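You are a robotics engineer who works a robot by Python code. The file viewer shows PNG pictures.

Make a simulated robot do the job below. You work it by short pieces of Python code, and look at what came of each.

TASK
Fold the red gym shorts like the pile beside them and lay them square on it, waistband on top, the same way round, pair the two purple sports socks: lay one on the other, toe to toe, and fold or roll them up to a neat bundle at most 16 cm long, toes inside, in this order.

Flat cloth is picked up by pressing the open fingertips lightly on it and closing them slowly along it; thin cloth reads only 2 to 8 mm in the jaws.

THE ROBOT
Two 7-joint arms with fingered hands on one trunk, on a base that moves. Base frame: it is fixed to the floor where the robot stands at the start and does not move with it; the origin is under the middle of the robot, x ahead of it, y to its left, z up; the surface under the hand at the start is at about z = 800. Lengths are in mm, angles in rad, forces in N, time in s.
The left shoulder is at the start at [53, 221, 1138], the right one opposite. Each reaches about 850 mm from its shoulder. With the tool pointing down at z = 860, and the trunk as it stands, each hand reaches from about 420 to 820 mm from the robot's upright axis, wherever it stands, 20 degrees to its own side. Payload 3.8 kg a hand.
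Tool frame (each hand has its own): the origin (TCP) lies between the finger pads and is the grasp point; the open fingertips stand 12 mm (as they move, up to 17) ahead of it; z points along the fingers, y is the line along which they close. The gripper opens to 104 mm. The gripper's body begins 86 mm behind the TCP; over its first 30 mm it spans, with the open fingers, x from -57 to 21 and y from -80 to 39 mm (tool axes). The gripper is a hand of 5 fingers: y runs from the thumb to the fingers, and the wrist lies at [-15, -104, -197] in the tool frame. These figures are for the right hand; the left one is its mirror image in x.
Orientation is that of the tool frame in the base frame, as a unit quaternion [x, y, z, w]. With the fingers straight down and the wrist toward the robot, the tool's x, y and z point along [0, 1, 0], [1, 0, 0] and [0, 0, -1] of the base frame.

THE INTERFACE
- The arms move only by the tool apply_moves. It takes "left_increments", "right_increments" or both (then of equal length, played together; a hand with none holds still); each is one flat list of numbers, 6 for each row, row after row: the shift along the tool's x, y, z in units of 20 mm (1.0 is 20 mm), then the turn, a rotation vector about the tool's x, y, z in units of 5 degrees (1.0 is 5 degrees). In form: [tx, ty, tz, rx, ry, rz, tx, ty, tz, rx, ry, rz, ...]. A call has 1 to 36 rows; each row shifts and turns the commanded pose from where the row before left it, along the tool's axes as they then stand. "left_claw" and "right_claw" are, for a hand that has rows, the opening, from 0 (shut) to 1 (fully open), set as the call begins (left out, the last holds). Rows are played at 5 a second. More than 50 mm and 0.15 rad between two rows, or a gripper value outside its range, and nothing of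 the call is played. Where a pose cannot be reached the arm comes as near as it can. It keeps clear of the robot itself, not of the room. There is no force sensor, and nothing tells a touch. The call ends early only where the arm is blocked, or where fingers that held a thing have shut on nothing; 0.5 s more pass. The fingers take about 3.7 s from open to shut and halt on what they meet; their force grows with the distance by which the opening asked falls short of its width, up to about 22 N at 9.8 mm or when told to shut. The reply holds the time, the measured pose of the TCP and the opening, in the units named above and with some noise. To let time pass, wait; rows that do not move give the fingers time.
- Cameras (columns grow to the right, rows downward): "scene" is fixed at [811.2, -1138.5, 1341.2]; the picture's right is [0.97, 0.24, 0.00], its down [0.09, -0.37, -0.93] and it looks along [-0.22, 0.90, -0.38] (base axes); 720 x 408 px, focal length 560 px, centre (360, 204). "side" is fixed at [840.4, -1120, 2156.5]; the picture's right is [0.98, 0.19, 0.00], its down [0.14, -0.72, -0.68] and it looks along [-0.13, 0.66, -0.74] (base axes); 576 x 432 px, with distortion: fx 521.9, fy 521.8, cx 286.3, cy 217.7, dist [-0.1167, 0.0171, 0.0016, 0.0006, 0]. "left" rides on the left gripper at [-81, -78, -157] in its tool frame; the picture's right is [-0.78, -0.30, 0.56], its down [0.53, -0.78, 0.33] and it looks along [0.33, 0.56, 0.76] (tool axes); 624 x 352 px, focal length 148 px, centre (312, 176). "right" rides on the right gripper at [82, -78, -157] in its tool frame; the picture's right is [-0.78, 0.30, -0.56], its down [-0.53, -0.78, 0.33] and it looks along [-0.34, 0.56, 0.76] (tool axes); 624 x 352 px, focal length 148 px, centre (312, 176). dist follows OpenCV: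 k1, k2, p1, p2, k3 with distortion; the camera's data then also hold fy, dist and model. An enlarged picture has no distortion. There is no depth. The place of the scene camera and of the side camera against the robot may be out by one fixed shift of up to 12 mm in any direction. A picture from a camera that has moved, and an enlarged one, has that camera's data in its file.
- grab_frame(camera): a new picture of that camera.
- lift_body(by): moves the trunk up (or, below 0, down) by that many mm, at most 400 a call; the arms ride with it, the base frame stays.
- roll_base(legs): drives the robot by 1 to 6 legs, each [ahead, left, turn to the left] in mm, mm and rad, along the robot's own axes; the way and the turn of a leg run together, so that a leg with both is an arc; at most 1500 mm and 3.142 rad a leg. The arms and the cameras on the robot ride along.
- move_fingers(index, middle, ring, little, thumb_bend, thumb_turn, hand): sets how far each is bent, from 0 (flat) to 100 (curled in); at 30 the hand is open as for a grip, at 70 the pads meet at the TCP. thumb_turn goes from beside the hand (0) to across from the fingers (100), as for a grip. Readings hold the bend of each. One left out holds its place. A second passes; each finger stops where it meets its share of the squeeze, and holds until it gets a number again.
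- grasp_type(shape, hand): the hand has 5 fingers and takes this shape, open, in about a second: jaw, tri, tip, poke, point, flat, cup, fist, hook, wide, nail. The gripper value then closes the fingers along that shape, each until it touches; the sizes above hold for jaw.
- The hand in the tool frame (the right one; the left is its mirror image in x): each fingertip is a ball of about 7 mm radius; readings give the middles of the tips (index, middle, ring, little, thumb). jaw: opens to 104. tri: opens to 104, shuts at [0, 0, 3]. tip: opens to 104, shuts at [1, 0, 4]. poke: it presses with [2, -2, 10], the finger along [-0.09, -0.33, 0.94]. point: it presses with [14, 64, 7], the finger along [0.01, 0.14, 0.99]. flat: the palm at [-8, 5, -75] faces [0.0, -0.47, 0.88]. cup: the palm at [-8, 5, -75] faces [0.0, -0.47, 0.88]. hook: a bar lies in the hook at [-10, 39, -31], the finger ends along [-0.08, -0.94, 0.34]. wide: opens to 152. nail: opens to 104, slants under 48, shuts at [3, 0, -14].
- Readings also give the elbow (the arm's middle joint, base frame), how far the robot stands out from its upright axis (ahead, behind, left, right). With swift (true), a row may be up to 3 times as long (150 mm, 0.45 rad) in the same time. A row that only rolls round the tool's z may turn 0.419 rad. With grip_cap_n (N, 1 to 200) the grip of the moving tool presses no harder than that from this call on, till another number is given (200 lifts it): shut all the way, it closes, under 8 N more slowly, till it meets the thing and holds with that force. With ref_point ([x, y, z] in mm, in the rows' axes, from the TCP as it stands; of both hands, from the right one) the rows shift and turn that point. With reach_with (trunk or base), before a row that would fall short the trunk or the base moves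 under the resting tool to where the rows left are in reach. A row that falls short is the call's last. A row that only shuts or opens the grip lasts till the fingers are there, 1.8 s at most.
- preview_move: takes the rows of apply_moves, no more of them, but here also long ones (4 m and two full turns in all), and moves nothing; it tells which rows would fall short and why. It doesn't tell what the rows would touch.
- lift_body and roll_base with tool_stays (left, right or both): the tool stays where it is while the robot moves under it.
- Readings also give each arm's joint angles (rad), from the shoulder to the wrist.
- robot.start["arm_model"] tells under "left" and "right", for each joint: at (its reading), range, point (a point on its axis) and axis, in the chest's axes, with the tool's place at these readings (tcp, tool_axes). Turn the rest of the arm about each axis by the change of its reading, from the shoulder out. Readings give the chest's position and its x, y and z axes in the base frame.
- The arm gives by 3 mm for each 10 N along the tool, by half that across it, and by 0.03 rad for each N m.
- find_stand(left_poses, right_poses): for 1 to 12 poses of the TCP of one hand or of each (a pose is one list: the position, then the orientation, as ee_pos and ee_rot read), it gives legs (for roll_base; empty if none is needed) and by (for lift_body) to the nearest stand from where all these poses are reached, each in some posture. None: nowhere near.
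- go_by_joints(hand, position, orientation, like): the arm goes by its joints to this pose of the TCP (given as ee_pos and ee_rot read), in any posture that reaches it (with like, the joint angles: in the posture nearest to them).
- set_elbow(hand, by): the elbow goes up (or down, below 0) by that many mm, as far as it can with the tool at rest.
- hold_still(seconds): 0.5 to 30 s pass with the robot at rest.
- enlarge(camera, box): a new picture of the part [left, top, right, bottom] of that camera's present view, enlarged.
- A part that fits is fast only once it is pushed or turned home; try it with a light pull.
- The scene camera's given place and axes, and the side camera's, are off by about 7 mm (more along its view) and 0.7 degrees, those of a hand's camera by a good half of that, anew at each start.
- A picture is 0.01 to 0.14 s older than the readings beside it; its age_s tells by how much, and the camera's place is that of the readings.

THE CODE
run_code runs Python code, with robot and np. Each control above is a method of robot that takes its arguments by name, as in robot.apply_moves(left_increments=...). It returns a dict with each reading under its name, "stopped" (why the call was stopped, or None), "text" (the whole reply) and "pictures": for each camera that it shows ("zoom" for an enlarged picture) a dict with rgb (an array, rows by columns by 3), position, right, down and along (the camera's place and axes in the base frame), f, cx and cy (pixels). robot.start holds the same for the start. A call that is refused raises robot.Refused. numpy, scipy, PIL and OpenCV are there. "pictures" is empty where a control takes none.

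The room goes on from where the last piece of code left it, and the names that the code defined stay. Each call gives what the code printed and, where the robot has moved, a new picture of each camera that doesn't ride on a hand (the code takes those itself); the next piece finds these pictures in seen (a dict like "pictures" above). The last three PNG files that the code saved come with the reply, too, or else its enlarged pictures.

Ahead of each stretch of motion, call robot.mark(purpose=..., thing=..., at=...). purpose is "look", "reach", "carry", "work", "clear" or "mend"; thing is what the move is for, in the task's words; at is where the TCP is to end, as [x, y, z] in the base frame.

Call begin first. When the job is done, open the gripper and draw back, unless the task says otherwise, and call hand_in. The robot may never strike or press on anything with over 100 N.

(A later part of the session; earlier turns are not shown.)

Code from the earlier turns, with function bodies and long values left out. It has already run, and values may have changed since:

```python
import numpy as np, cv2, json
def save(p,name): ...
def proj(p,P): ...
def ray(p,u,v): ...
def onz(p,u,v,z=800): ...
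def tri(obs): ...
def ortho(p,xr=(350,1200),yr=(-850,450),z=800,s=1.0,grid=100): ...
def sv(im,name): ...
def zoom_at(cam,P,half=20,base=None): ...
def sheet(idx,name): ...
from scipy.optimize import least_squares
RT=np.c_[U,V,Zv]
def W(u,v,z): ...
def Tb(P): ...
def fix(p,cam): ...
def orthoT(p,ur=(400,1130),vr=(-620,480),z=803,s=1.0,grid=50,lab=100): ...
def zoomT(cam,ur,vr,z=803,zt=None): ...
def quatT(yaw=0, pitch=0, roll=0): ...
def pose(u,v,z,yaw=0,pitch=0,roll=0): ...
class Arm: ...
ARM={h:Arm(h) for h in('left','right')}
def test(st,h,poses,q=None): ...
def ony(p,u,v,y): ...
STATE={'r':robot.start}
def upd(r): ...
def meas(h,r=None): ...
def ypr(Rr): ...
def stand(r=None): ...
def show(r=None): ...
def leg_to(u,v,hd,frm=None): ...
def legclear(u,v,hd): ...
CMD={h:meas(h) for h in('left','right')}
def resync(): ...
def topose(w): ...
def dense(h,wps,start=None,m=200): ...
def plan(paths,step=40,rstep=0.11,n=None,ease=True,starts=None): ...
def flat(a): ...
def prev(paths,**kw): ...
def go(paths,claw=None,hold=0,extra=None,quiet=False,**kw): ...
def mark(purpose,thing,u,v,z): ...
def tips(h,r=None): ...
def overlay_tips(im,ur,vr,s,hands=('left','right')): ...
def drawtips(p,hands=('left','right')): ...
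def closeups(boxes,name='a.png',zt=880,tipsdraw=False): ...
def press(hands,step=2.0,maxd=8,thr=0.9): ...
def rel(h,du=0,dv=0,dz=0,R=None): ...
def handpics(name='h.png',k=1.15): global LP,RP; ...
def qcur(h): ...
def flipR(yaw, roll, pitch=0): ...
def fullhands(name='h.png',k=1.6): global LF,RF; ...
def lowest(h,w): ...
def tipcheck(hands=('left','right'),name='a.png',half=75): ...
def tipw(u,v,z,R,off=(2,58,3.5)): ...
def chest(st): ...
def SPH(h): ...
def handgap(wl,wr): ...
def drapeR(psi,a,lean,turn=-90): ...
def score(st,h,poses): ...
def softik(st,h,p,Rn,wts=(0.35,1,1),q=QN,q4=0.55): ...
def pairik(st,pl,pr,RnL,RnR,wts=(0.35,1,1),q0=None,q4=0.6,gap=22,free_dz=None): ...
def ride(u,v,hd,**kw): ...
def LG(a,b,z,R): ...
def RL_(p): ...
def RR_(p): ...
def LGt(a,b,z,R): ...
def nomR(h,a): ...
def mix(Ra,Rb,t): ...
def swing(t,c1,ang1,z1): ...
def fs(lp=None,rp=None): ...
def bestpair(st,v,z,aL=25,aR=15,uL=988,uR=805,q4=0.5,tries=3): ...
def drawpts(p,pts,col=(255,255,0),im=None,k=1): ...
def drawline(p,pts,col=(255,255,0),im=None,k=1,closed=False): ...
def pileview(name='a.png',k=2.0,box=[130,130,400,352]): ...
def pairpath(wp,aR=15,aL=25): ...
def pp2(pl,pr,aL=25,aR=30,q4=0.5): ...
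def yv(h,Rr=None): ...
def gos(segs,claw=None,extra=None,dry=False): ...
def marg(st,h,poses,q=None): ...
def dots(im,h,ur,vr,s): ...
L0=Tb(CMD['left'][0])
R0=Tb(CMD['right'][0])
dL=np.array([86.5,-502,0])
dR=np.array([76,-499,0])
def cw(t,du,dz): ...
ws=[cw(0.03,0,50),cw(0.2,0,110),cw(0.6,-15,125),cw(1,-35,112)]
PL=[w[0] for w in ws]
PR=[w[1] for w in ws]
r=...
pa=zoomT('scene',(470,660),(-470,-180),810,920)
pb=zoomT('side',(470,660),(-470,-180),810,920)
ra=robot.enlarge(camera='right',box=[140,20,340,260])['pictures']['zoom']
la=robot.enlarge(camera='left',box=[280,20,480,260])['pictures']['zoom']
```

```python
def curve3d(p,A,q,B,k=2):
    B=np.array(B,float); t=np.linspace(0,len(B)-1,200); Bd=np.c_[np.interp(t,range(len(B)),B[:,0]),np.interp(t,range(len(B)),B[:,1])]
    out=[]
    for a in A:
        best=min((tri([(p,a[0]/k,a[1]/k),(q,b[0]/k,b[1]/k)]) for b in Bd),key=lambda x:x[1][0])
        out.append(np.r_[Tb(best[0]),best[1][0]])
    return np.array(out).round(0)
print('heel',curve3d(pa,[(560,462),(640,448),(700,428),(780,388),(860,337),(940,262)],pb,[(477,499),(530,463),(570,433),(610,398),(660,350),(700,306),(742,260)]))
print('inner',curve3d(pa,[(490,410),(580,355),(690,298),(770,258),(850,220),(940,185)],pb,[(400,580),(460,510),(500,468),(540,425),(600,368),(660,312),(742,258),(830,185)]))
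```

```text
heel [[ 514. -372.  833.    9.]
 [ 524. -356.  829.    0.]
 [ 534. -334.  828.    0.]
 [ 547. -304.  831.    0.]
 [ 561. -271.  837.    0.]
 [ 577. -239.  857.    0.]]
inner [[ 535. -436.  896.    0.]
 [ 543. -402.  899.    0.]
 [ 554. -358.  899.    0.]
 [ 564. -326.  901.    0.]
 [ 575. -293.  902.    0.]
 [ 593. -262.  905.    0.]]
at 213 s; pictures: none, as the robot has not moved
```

```python
LT=L0+dL; RTt=R0+dR
def lay(du,z,dv=None):
    dv=-du*0.27 if dv is None else dv
    return (LT[0]+du,LT[1]+dv,z+1.5,-47.3,0),(RTt[0]+du,RTt[1]+dv,z-1.5,8.7,0)
ws=[lay(-85,916),lay(-106,897),lay(-78,882),lay(-40,864)]
PL=[w[0] for w in ws]; PR=[w[1] for w in ws]
r=prev({'left':PL,'right':PR},step=16,rstep=0.1)
if 'every row' in r['text']:
    mark('carry','purple sports socks',*PL[-1][:3])
    r=go({'left':PL,'right':PR},step=16,rstep=0.1); show()
    def sockpics():
        global pa,pb,ra,la
        pa=zoomT('scene',(450,700),(-510,-130),800,880); pb=zoomT('side',(450,700),(-510,-130),800,880)
        sv(cv2.resize(np.clip(pa['rgb']*1.15,0,255).astype(np.uint8),None,fx=2,fy=2,interpolation=cv2.INTER_CUBIC),'a.png')
        sv(cv2.resize(np.clip(pb['rgb']*1.15,0,255).astype(np.uint8),None,fx=2,fy=2,interpolation=cv2.INTER_CUBIC),'b.png')
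        ra=robot.enlarge(camera='right',box=[120,20,360,280])['pictures']['zoom']; la=robot.enlarge(camera='left',box=[264,20,504,280])['pictures']['zoom']
        sv(cv2.resize(np.clip(np.vstack([la['rgb'],ra['rgb']])*1.3,0,255).astype(np.uint8),None,fx=1.8,fy=1.8,interpolation=cv2.INTER_CUBIC),'c.png')
    sockpics()
```

```text
13 rows: every row is in reach
left fingertips at the last pose, as now bent (base frame): [[540.0, -316.0, 861.0], [552.0, -304.0, 861.0], [565.0, -293.0, 866.0], [579.0, -287.0, 878.0], [538.0, -301.0, 862.0]]
right fingertips at the last pose, as now bent (base frame): [[407.0, -531.0, 858.0], [405.0, -549.0, 858.0], [403.0, -566.0, 861.0], [405.0, -581.0, 874.0], [399.0, -538.0, 859.0]]
left n 13 at [ 593.1 -188.2  865.6] err [-0.9 -0.5  0.1] rot err [ 0.  -0.3  0. ] w 0.0 bend [67.0, 71.0, 72.0, 72.0, 70.0, 100.0] trunk 350.0
right n 13 at [ 508.1 -442.2  861.6] err [ 0.1 -0.  -0.9] rot err [-0.   0.2 -0. ] w 0.0 bend [70.0, 71.0, 72.0, 72.0, 70.0, 100.0] trunk 350.0
t 215.7 stand [ 69.5 -41.4 -20. ] trunk [-106.0, 350.0] chest [112.2, -84.5, 1021.3]
left [ 593.1 -188.2  865.6] ypr [-47.3   0.2   0.2] w 0.0 q [-0.64  2.47  1.07  2.02  1.42 -0.86  0.96] elb [ 490.  217. 1138.]
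right [ 508.1 -442.2  861.6] ypr [ 8.7 -0.2 -0. ] w 0.0 q [ 1.75  1.28 -1.26  2.04  1.44 -1.12  0.28] elb [  99. -573. 1002.]
at 216 s; pictures: scene, side, a.png, b.png, c.png
```

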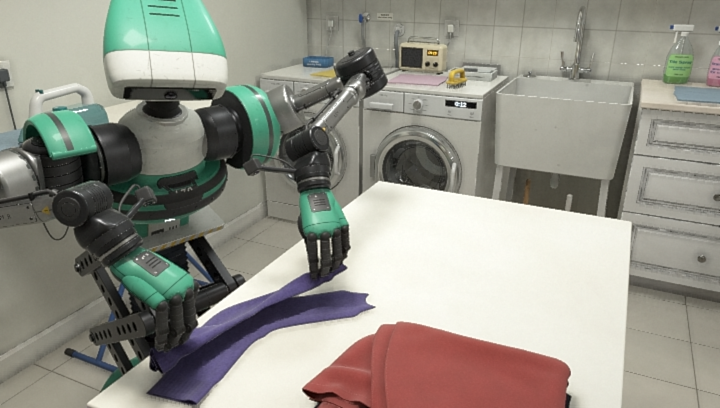

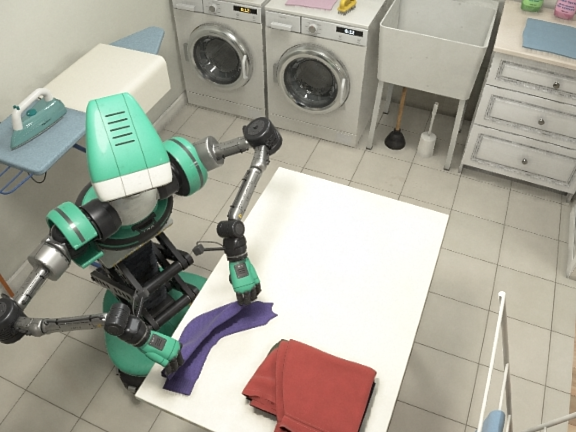

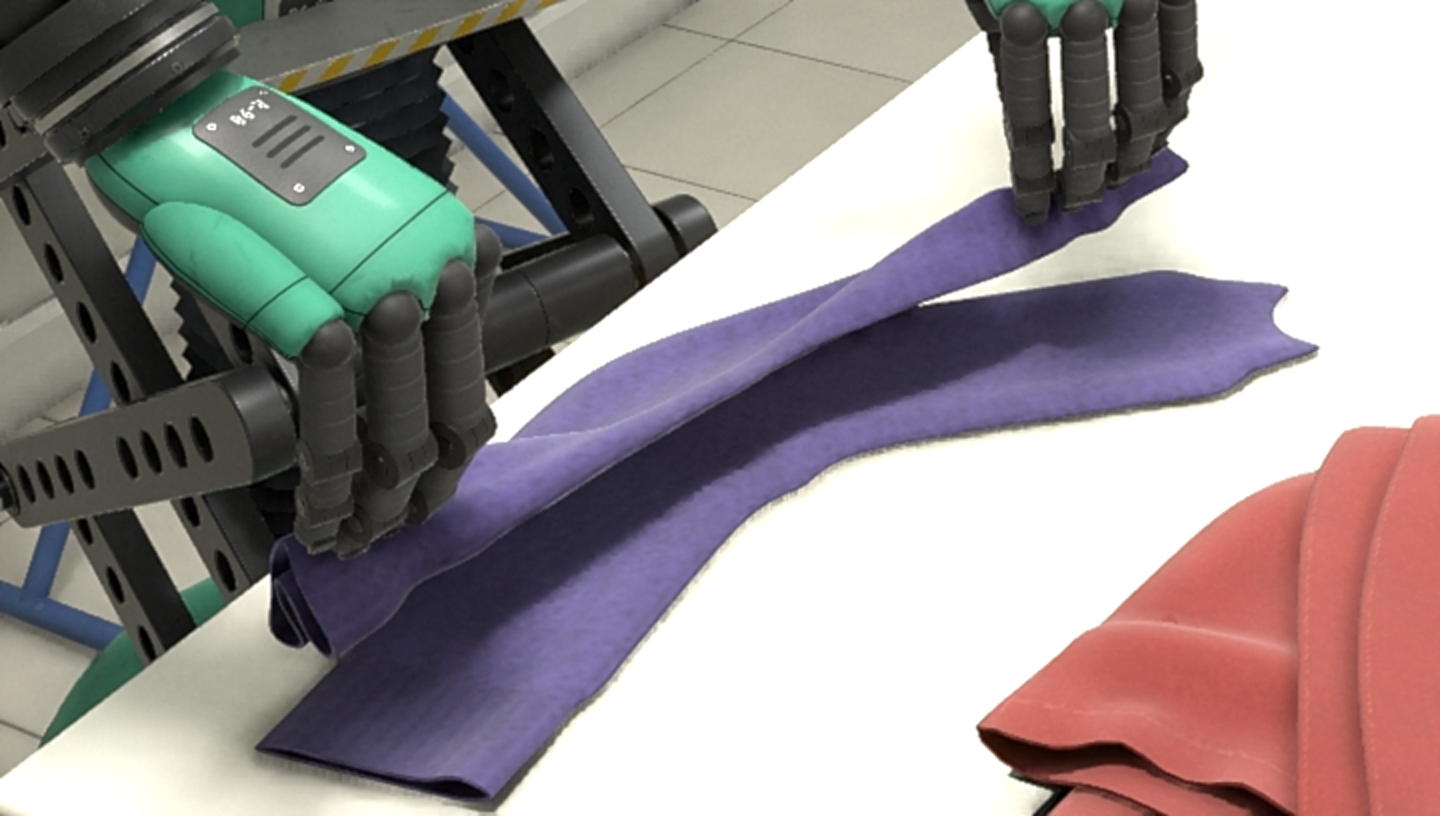

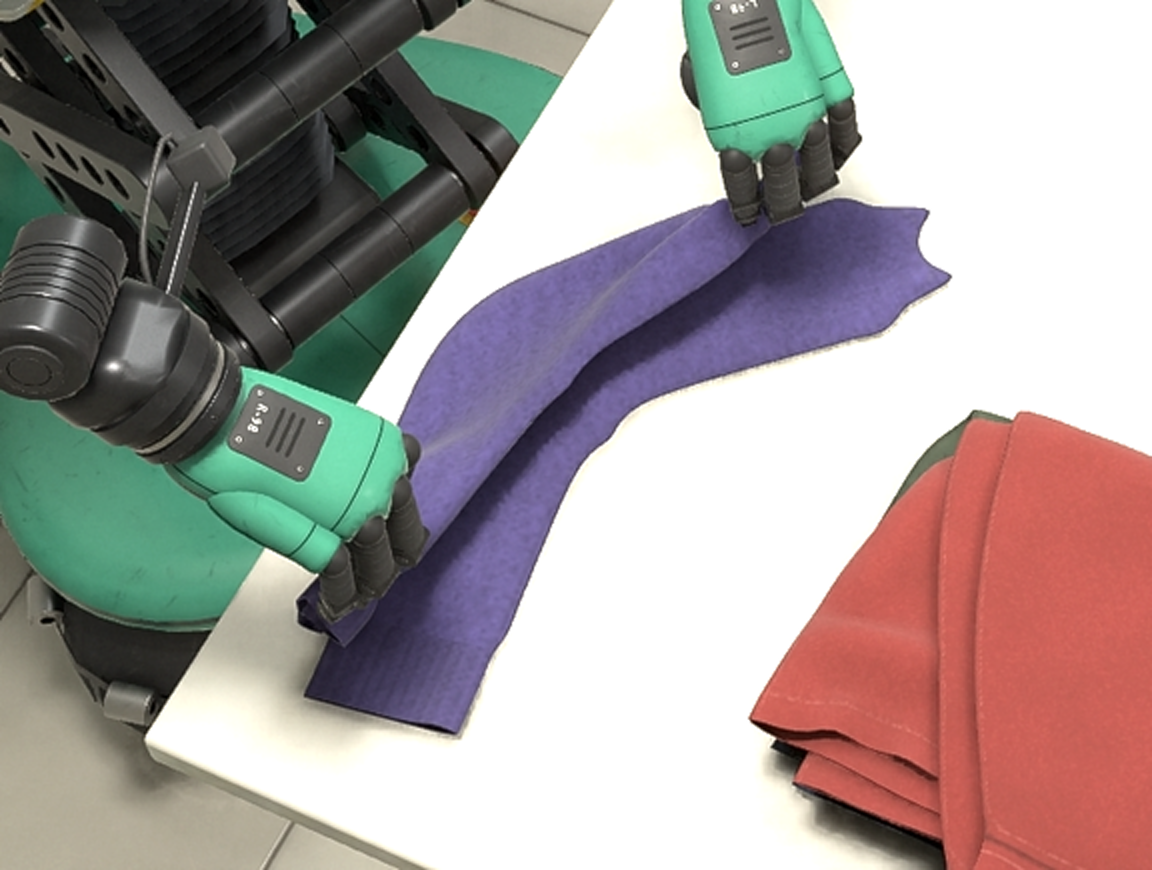

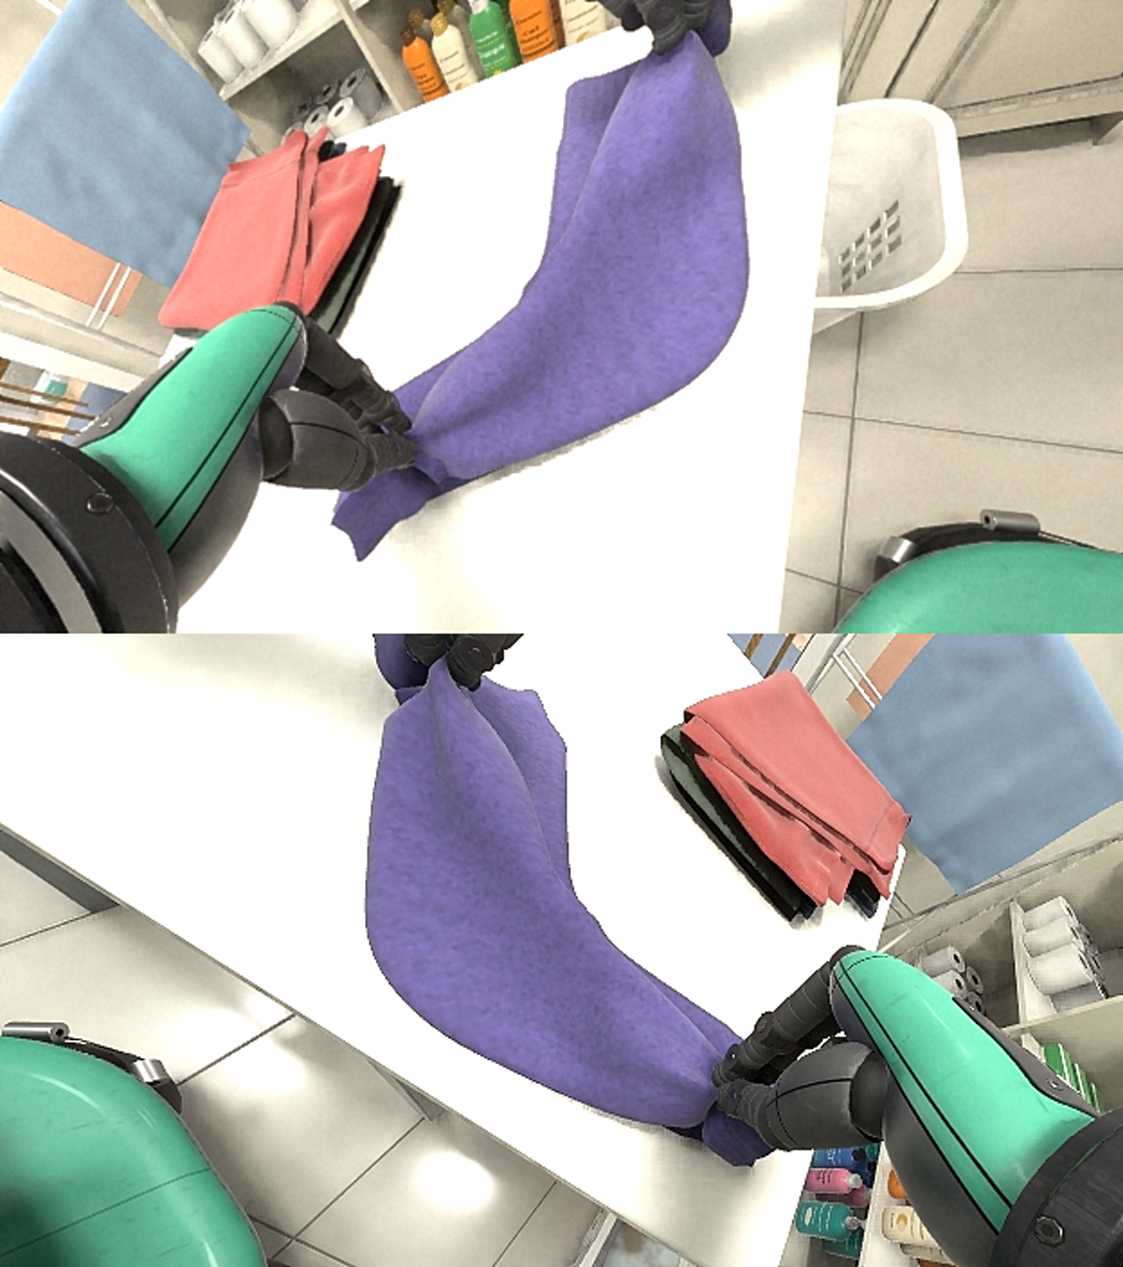

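```python
ws=[lay(-10,844),lay(-2,829),lay(0,820)]
PL=[w[0] for w in ws]; PR=[w[1] for w in ws]
mark('carry','purple sports socks',*PL[-1][:3])
r=go({'left':PL,'right':PR},step=12,rstep=0.1)
sockpics()
```

```text
left n 8 at [ 632.8 -198.9  821.6] err [-1.2 -0.4  0.1] rot err [-0.  -0.2  0. ] w 0.0 bend [67.0, 71.0, 72.0, 72.0, 70.0, 100.0] trunk 350.0
right n 8 at [ 548.  -452.7  819.4] err [-0.   0.3  0.9] rot err [-0.3  0.  -0. ] w 0.0 bend [70.0, 71.0, 72.0, 72.0, 70.0, 100.0] trunk 350.0
at 219 s; pictures: scene, side, a.png, b.png, c.png
```

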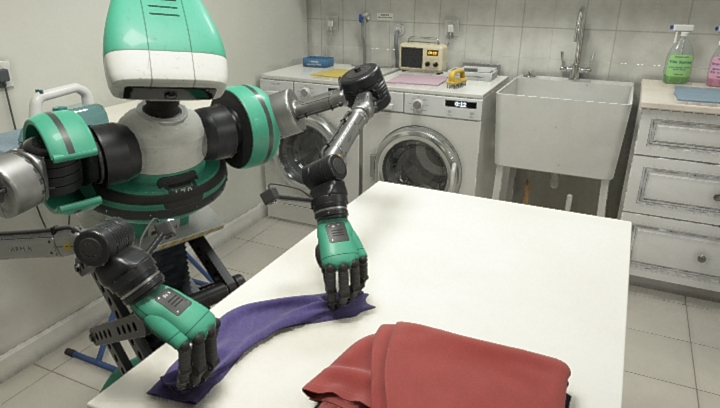

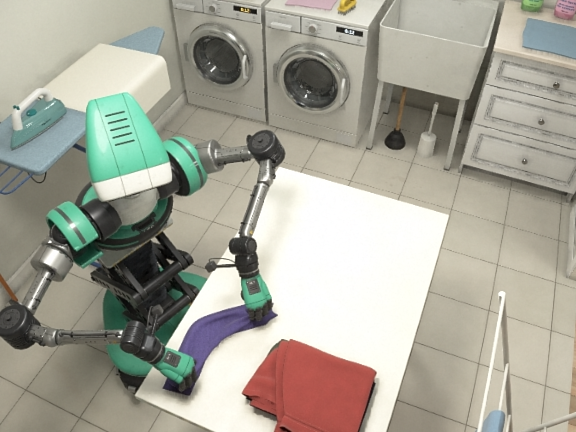

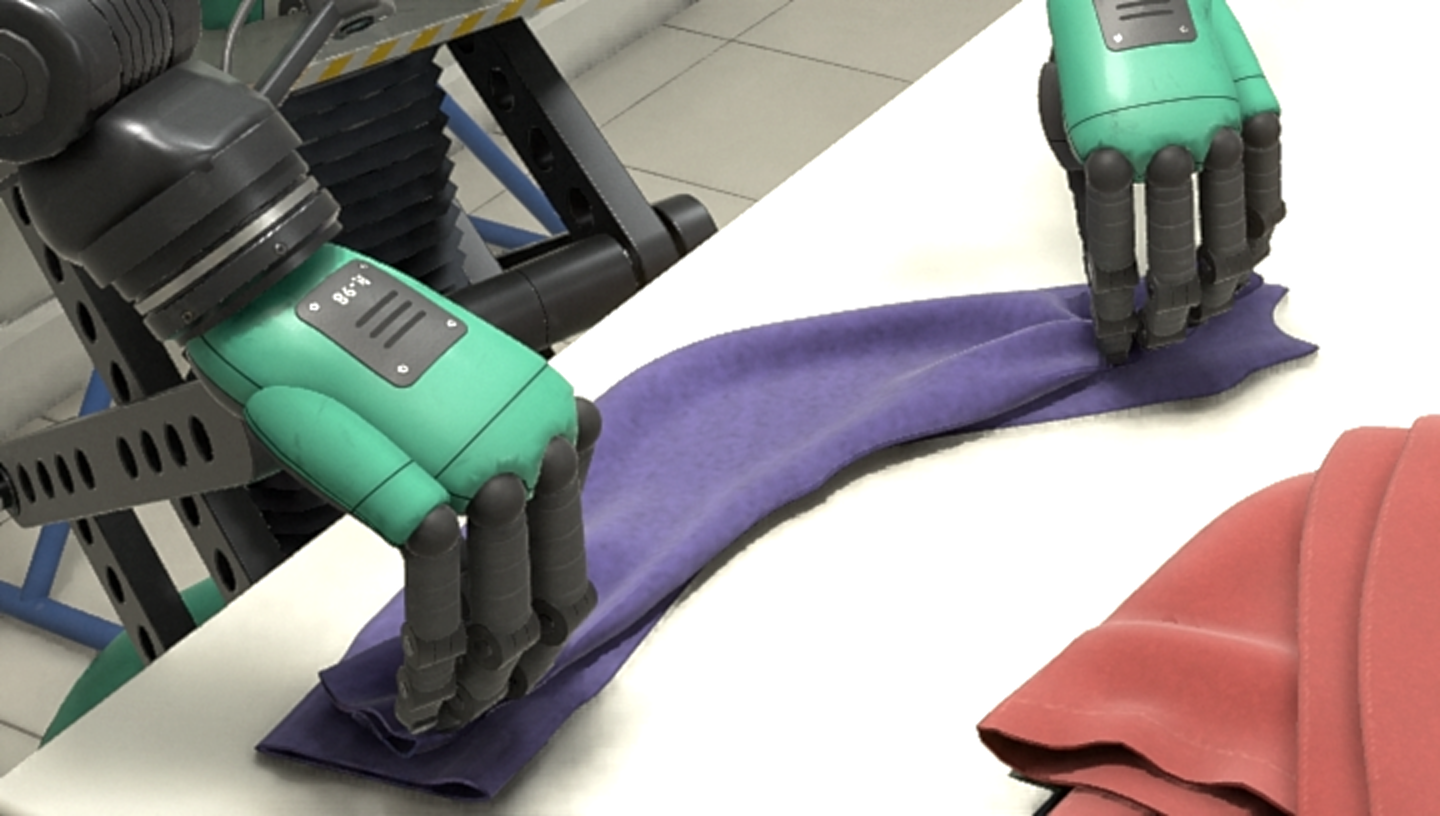

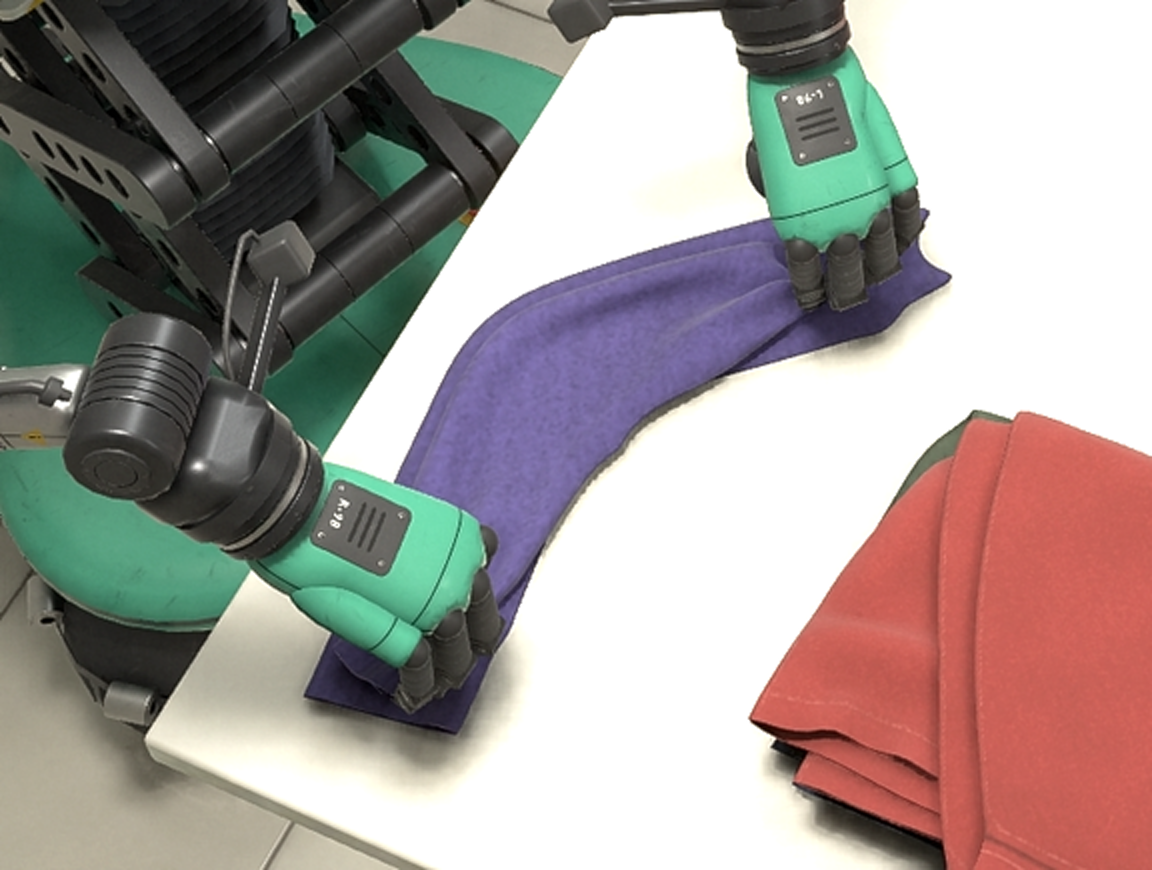

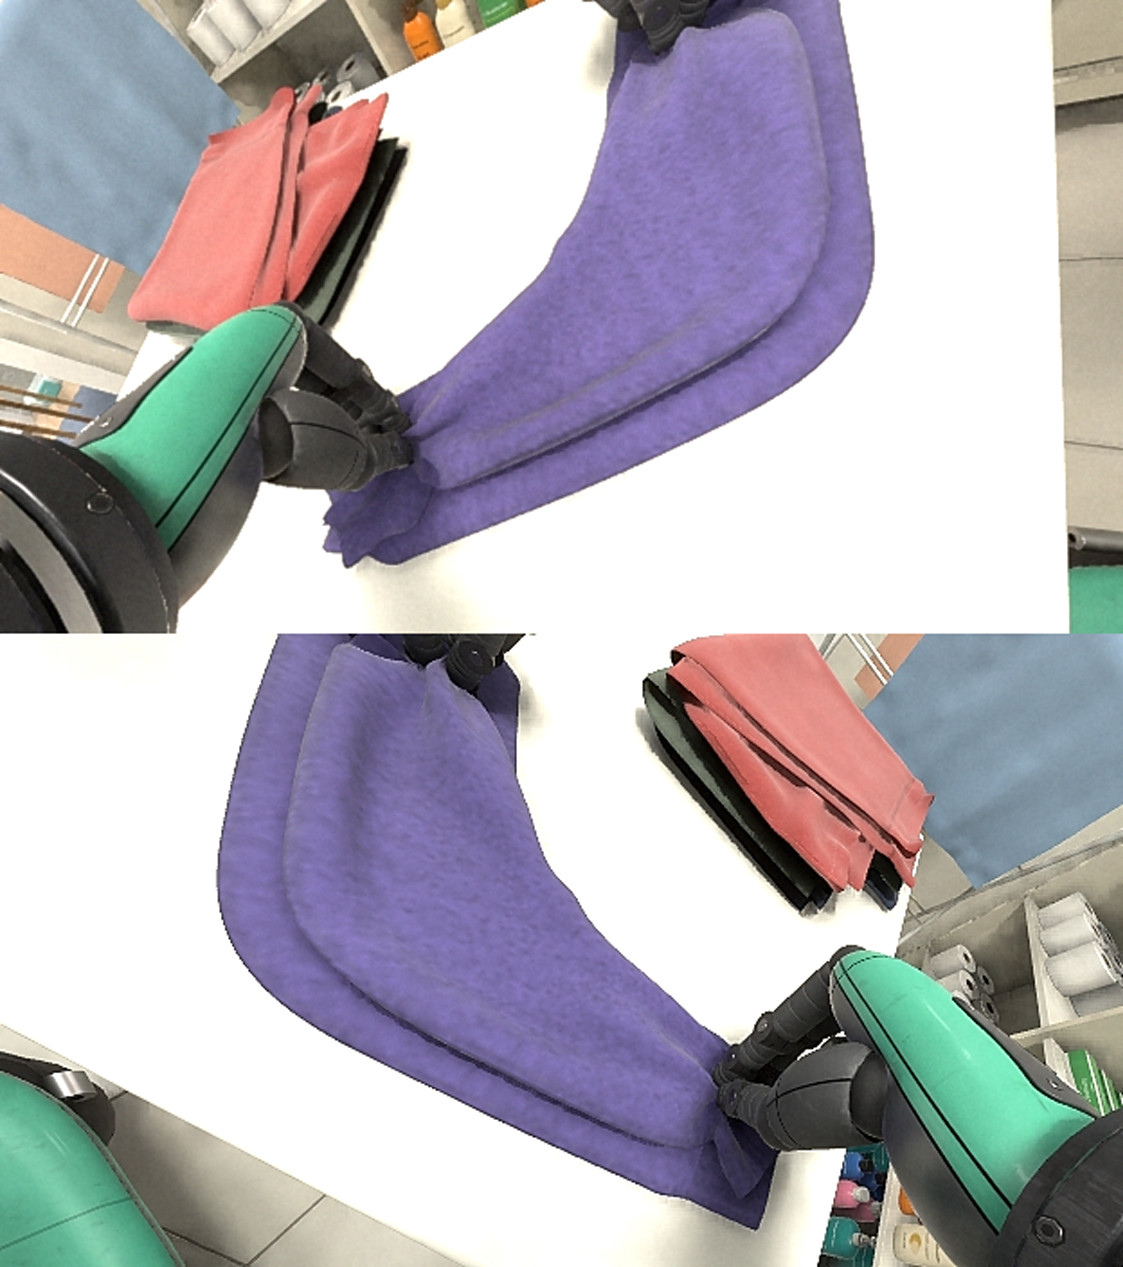

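```python
go({'left':[rel('left',-3,3,-2)],'right':[rel('right',-7,-3,-2.5)]},n=2,ease=False)
press(['left','right'],step=1.5,maxd=4.5,thr=0.6)
mark('clear','purple sports socks',*Tb(CMD['left'][0]))
r=go({'left':[rel('left',0,0,0.3)],'right':[rel('right',0,0,0.3)]},claw={'left':0.42,'right':0.42},n=8,hold=1,ease=False)
sockpics()
```

```text
left n 2 at [ 630.8 -196.2  820.1] err [-0.2 -0.7  0.6] rot err [-0.  -0.2  0. ] w 0.0 bend [67.0, 71.0, 72.0, 72.0, 70.0, 100.0] trunk 350.0
right n 2 at [ 541.2 -454.9  817.2] err [0.2 1.1 1.2] rot err [-0.2 -0.   0.1] w 0.0 bend [70.0, 71.0, 72.0, 72.0, 70.0, 100.0] trunk 350.0
left z 819.1 give 0.5 rot [-0.  -0.2  0. ] w 0.0 [67.0, 71.0, 72.0, 72.0, 70.0, 100.0]
right z 816.7 give 1.0 rot [-0.1 -0.1  0.1] w 0.0 [70.0, 71.0, 72.0, 72.0, 70.0, 100.0]
left z 818.4 give 1.3 rot [ 0.  -0.3  0. ] w 0.0 [67.0, 71.0, 72.0, 72.0, 70.0, 100.0]
left n 9 at [ 630.6 -196.1  817. ] err [-0.4 -0.6  0.2] rot err [ 0.1 -0.1  0. ] w 43.8 bend [53.0, 53.0, 53.0, 53.0, 53.0, 100.0] trunk 350.0
right n 9 at [ 541.4 -455.9  814.8] err [0.4 0.1 0. ] rot err [-0.2  0.1  0.1] w 36.8 bend [56.0, 57.0, 61.0, 60.0, 56.0, 100.0] trunk 350.0
at 225 s; pictures: scene, side, a.png, b.png, c.png
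```

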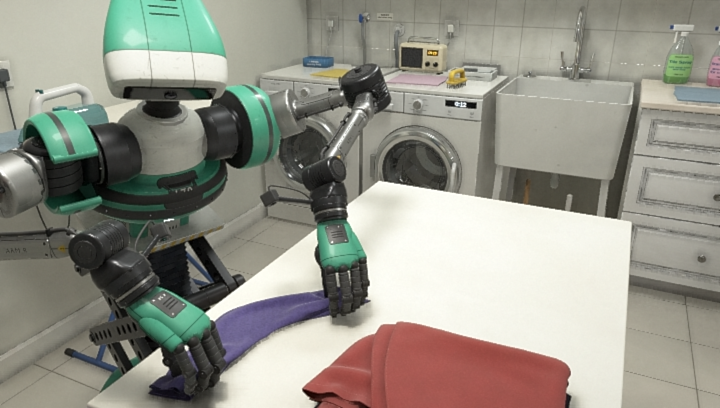

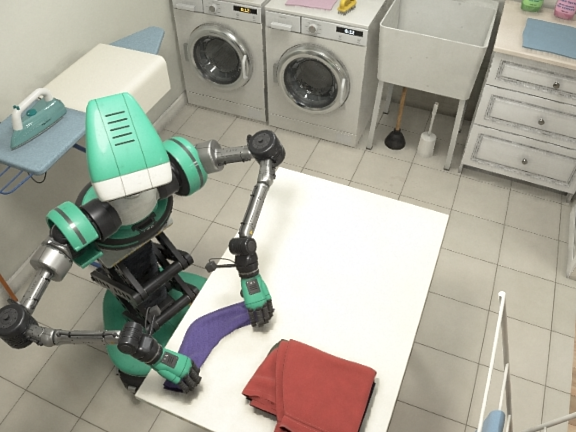

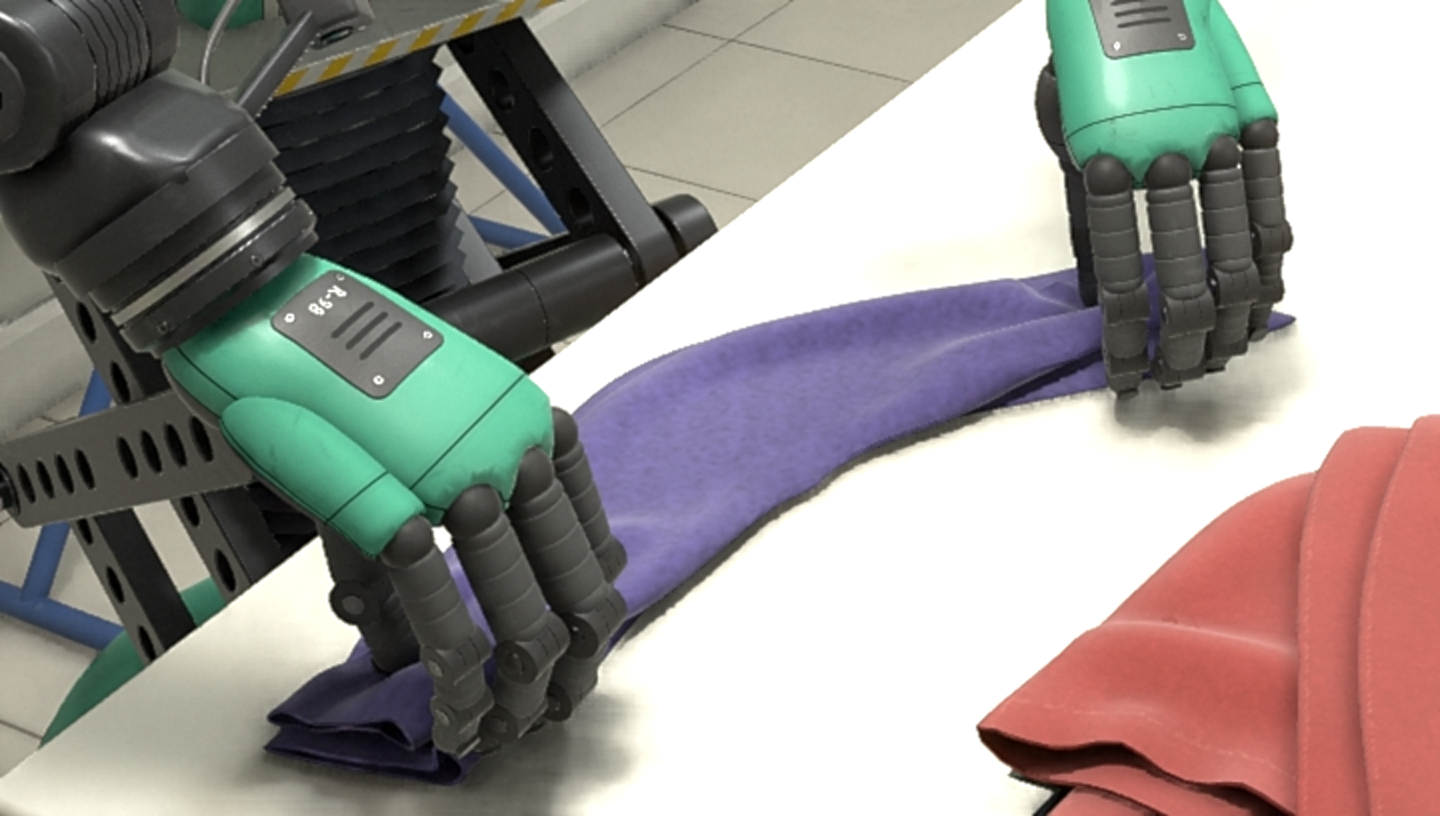

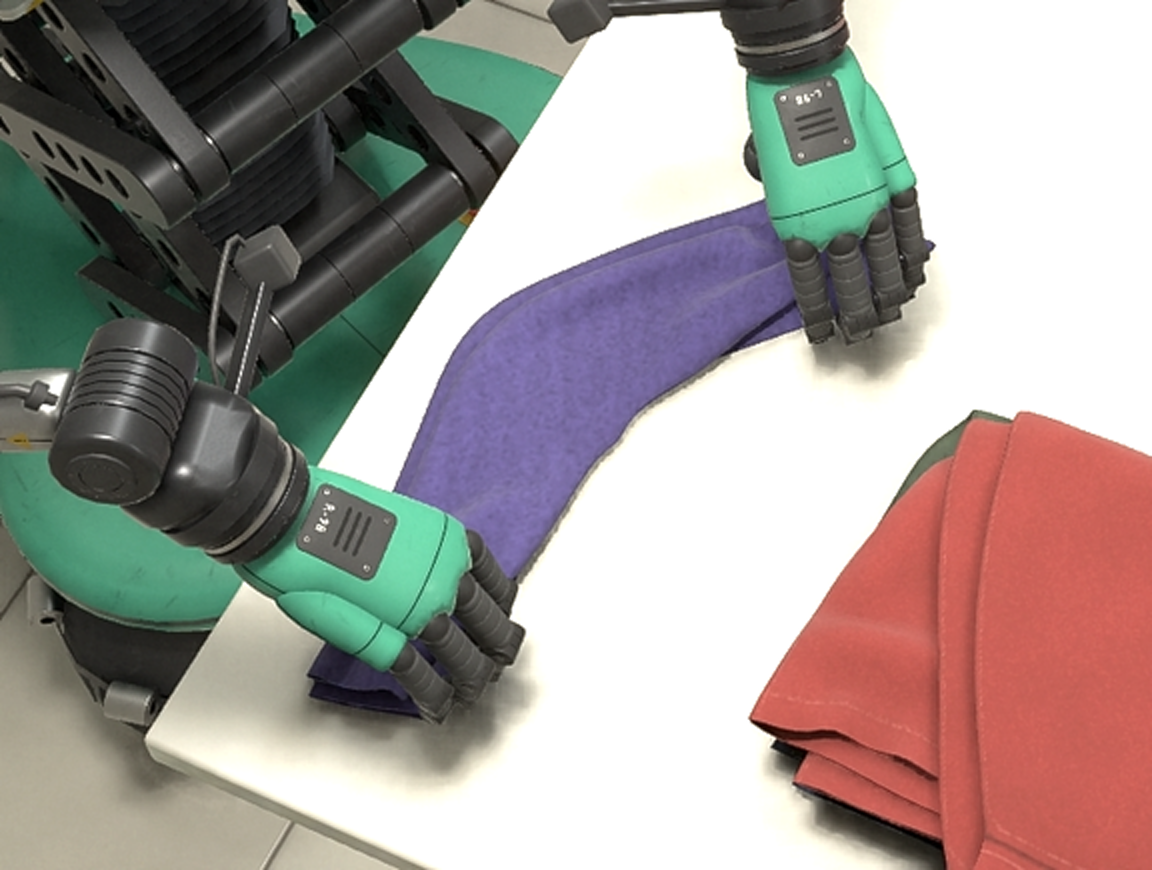

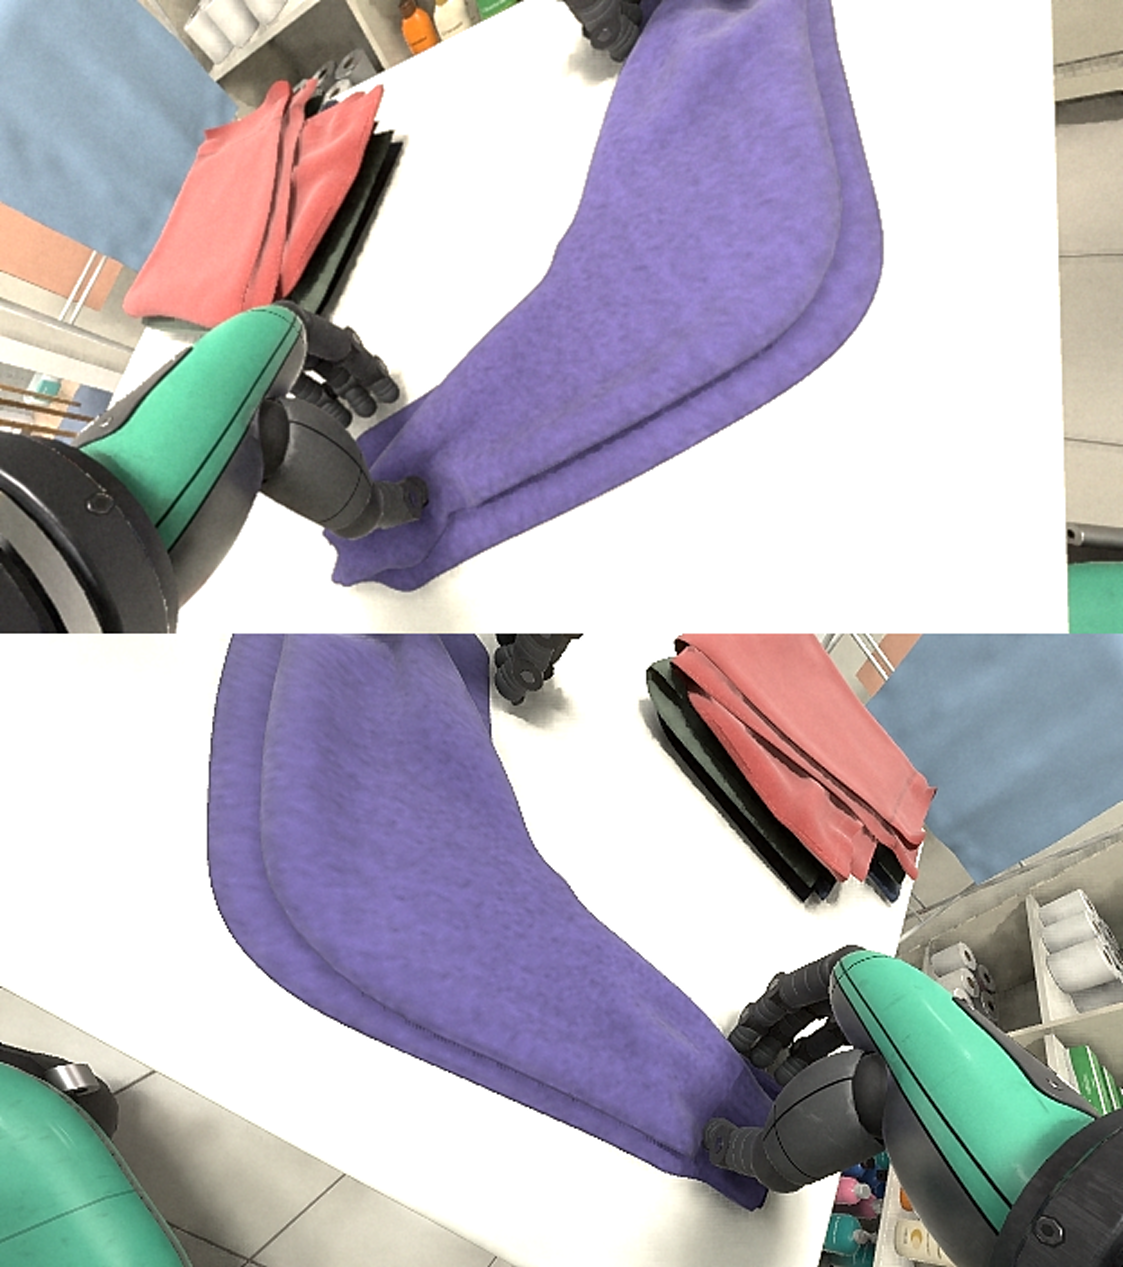

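```python
l=Tb(CMD['left'][0]); rr=Tb(CMD['right'][0])
PL=[(l[0],l[1],850,-49,0),(655,-170,885,-90,3),(672,-142,875,-131,6)]
PR=[(rr[0],rr[1],848,8.7,0),(480,-510,915,5,5),(410,-560,940,0,10)]
r=prev({'left':PL,'right':PR},step=35,rstep=0.12)
r=prev({'left':PL+[(672,-142,815,-131,6),(640,-180,880,-131,20),(600,-220,830,-131,6)]},step=40,rstep=0.14)
print(STATE['r']["left joints allow a turn about the tool's z of"],STATE['r']['left_joint angles'])
```

```text
16 rows: every row is in reach
left fingertips at the last pose, as now bent (base frame): [[600.0, -292.0, 874.0], [610.0, -305.0, 874.0], [620.0, -318.0, 878.0], [628.0, -331.0, 891.0], [650.0, -261.0, 869.0]]
right fingertips at the last pose, as now bent (base frame): [[311.0, -633.0, 939.0], [307.0, -649.0, 939.0], [298.0, -665.0, 943.0], [295.0, -679.0, 955.0], [260.0, -628.0, 932.0]]
19 rows: left hand would fall short: row 17, 19 (row 17: joint 1, 2 at its end (1 is at the shoulder); short by 34.0 mm and 0.14 rad; another posture of the arm reaches the last pose; with reach_with the robot looks for a place from which the rows are in reach)
left fingertips at the last pose, as now bent (base frame): [[513.0, -353.0, 829.0], [524.0, -367.0, 829.0], [534.0, -379.0, 833.0], [541.0, -392.0, 845.0], [564.0, -323.0, 824.0]]
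[1.222, -0.524] [-0.798, 2.499, 1.068, 1.89, 1.328, -0.794, 0.925]
at 225 s; pictures: scene, side
```

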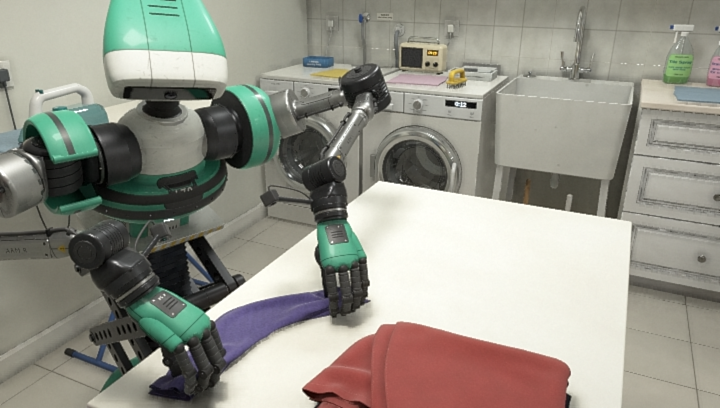

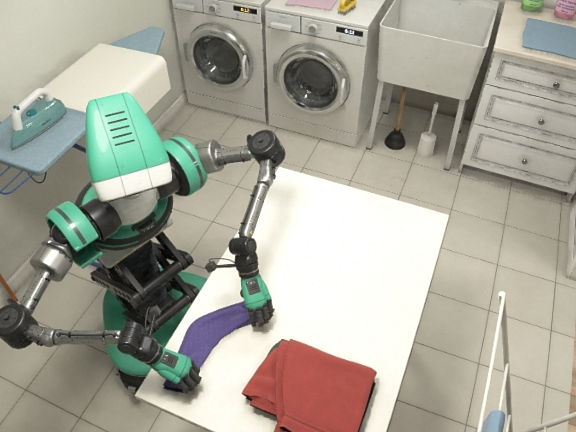

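```python
print(ARM['left'].rng.round(2).tolist())
s_=tuple(stand())+(-110,)
q_now=np.array(STATE['r']['left_joint angles'])
o1=test(s_,'left',[(l[0],l[1],890,-49,0)],q_now)
o2=test(s_,'left',[(672,-142,895,-131,6)],np.array([1.6,1.0,-1.15,1.2,2.1,-1.65,-1.5]))
cp,cR=chest(s_)
for t in np.linspace(0,1,11):
    q=o1[0][0]*(1-t)+o2[0][0]*t; tt,Rm,P_,_=ARM['left'].fk(q); M=RT.T@cR@Rm
    print(round(t,1),'tcp',Tb(cR@tt+cp).round(),'elb',Tb(cR@P_[3]+cp).round(),'wr',Tb(cR@P_[5]+cp).round(),'z',M[:,2].round(2))
```

```text
[[-1.15, 2.97], [-0.4, 2.57], [-2.57, 2.57], [0.03, 2.51], [-2.86, 2.86], [-2.01, 2.01], [-3.0, 3.0]]
left [np.float64(631.0000000000023), np.float64(-195.49999999999986), 890, -49, 0] err 0 0.00 q [-0.71  2.49  1.13  1.82  1.56 -0.86  0.71] marg 0.08 j2 sw 428 elb [ 486.  207. 1133.] wr [ 574. -107. 1087.]
left [672, -142, 895, -131, 6] err 0 0.00 q [ 1.8   0.49 -1.17  0.99  2.06 -1.71 -1.34] marg 0.30 j6 sw 574 elb [ 521.  150. 1004.] wr [ 765.  -58. 1080.]
0.0 tcp [ 631. -195.  890.] elb [ 486.  207. 1133.] wr [ 574. -107. 1087.] z [ 0. -0. -1.]
0.1 tcp [732. -48. 942.] elb [ 447.  273. 1152.] wr [ 637.    4. 1138.] z [ 0.1   0.11 -0.99]
0.2 tcp [770. 101. 974.] elb [ 405.  330. 1142.] wr [ 665.  130. 1170.] z [ 0.09  0.16 -0.98]
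0.3 tcp [765. 218. 965.] elb [ 371.  373. 1107.] wr [ 670.  248. 1165.] z [ 0.02  0.11 -0.99]
0.4 tcp [747. 278. 920.] elb [ 355.  396. 1054.] wr [ 670.  333. 1123.] z [-0.07  0.   -1.  ]
0.5 tcp [733. 275. 861.] elb [360. 396. 997.] wr [ 682.  367. 1059.] z [-0.16 -0.12 -0.98]
0.6 tcp [728. 218. 815.] elb [386. 373. 950.] wr [710. 345. 998.] z [-0.23 -0.22 -0.95]
0.7 tcp [726. 126. 798.] elb [426. 331. 923.] wr [747. 274. 965.] z [-0.28 -0.25 -0.93]
0.8 tcp [718.  24. 812.] elb [469. 276. 924.] wr [777. 170. 971.] z [-0.28 -0.22 -0.93]
0.9 tcp [698. -69. 848.] elb [504. 213. 953.] wr [ 786.   54. 1013.] z [-0.21 -0.16 -0.96]
1.0 tcp [ 672. -142.  895.] elb [ 521.  150. 1004.] wr [ 765.  -58. 1080.] z [-0.07 -0.08 -0.99]
at 225 s; pictures: none, as the robot has not moved
```

```python
A_=ARM['left']
def solve_j1(st,ps,j1,q0):
    cp,cR=chest(st); p=cR.T@(W(*ps[:3])-cp); Rt=cR.T@quatT(*ps[3:]).as_matrix()
    def f(x):
        t,Rm,_,_=A_.fk(np.r_[j1,x]); return np.r_[(t-p)/100,cv2.Rodrigues(Rm@Rt.T)[0].ravel()]
    s=least_squares(f,q0[1:]); q=np.r_[j1,s.x]; return q,s.cost,Tb(cR@A_.fk(q)[2][3]+cp)
for ps in [(631,-195,890,-49,0),(672,-142,895,-131,6)]:
    q=q_now.copy(); print(ps)
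    if ps[3]<-100: q=test(s_,'left',[(650,-170,890,-75,0),(660,-160,890,-100,0),ps],q_now)[-1][0]
    for j1 in np.arange(-1.1,2.0,0.25):
        q,c,e=solve_j1(s_,ps,j1,q); print(q.round(2),'%.4f'%c,e.round())
print([ (Tb(cR@A_.fk(q_now)[2][i]+cp)).round().tolist() for i in range(7)])
```

```text
(631, -195, 890, -49, 0)
[-1.1   2.42  1.58  1.82  1.34 -1.13  0.67] 0.0000 [ 507.  214. 1054.]
[-0.85  2.45  1.29  1.82  1.48 -0.96  0.7 ] 0.0000 [ 496.  213. 1105.]
[-0.6   2.54  0.99  1.82  1.65 -0.77  0.71] 0.0000 [ 475.  200. 1159.]
[-0.35  2.74  0.67  1.82  1.98 -0.5   0.6 ] 0.0000 [ 436.  162. 1219.]
[-0.1   3.27  0.22  1.82  3.72 -0.31 -0.74] 0.0000 [ 345.   46. 1268.]
[ 0.15  4.01  0.    2.    4.88 -0.6  -1.34] 0.0367 [ 206.  -95. 1196.]
[ 0.4   4.65  0.    2.08  5.23 -0.94 -1.14] 0.0833 [ 154. -149. 1036.]
[ 0.65  5.25  0.    2.08  5.58 -1.42 -0.84] 0.0580 [ 216. -129.  884.]
[ 0.9   5.7   0.    1.95  5.97 -1.82 -0.53] 0.0092 [324. -73. 830.]
[ 1.15  5.35  0.41  1.82  5.6  -1.77 -0.83] 0.0000 [ 296. -133.  913.]
[ 1.4   5.16  0.78  1.82  5.39 -1.62 -0.97] 0.0000 [ 271. -152.  967.]
[ 1.65  5.08  1.1   1.82  5.3  -1.53 -1.04] 0.0000 [ 261. -157.  998.]
[ 1.9   5.06  1.39  1.82  5.23 -1.46 -1.08] 0.0000 [ 255. -158. 1022.]
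(672, -142, 895, -131, 6)
left [650, -170, 890, -75, 0] err 0 0.00 q [-0.84  2.39  1.23  1.67  1.96 -0.86 -0.15] marg 0.18 j2 sw 461 elb [ 492.  230. 1101.] wr [ 637.  -65. 1087.]
left [660, -160, 890, -100, 0] err 0 0.00 q [-0.97  2.44  1.35  1.42  2.24 -1.1  -0.81] marg 0.12 j2 sw 509 elb [ 504.  210. 1078.] wr [ 693.  -60. 1087.]
left [672, -142, 895, -131, 6] err 37 0.08 q [-1.08  2.54  1.43  1.    2.48 -1.54 -1.47] marg 0.03 j2 sw 573 elb [ 514.  182. 1057.] wr [ 777.  -16. 1080.]
[-1.1   2.62  1.47  0.99  2.45 -1.56 -1.46] 0.0000 [ 518.  158. 1055.]
[-0.85  2.7   0.93  0.99  2.89 -1.46 -1.65] 0.0000 [ 506.  143. 1109.]
[-0.6   3.14 -0.    1.03  3.83 -1.52 -2.09] 0.0003 [ 461.   51. 1171.]
[-0.35  3.15  0.    1.41  3.87 -1.18 -2.22] 0.0406 [ 416.   63. 1228.]
[-0.1   3.23  0.    1.77  4.03 -0.85 -2.38] 0.1907 [ 352.   61. 1270.]
[ 0.15  3.59  0.    2.04  4.45 -0.71 -2.59] 0.5042 [ 250.   -8. 1270.]
[ 0.4   4.56  0.    2.15  5.13 -1.08 -2.54] 0.7589 [ 153. -145. 1062.]
[ 0.65  6.67  0.    2.    7.63 -1.3  -1.25] 0.4768 [378. 197. 770.]
[ 0.9   6.52  0.    1.79  7.52 -1.68 -1.22] 0.2405 [424. 136. 796.]
[ 1.15  6.39  0.    1.51  7.38 -2.01 -1.25] 0.0740 [461.  82. 844.]
[ 1.4   6.3  -0.    1.11  7.24 -2.2  -1.34] 0.0027 [487.  46. 907.]
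[ 1.65  6.69 -0.84  0.99  8.08 -1.84 -1.29] 0.0000 [518. 131. 972.]
[ 1.9   6.8  -1.39  0.99  8.51 -1.63 -1.38] 0.0000 [ 521.  156. 1026.]
[[204.0, 69.0, 1014.0], [228.0, 134.0, 1014.0], [305.0, 162.0, 1046.0], [496.0, 201.0, 1114.0], [536.0, 102.0, 1091.0], [560.0, -109.0, 1025.0], [584.0, -133.0, 982.0]]
at 225 s; pictures: none, as the robot has not moved
```

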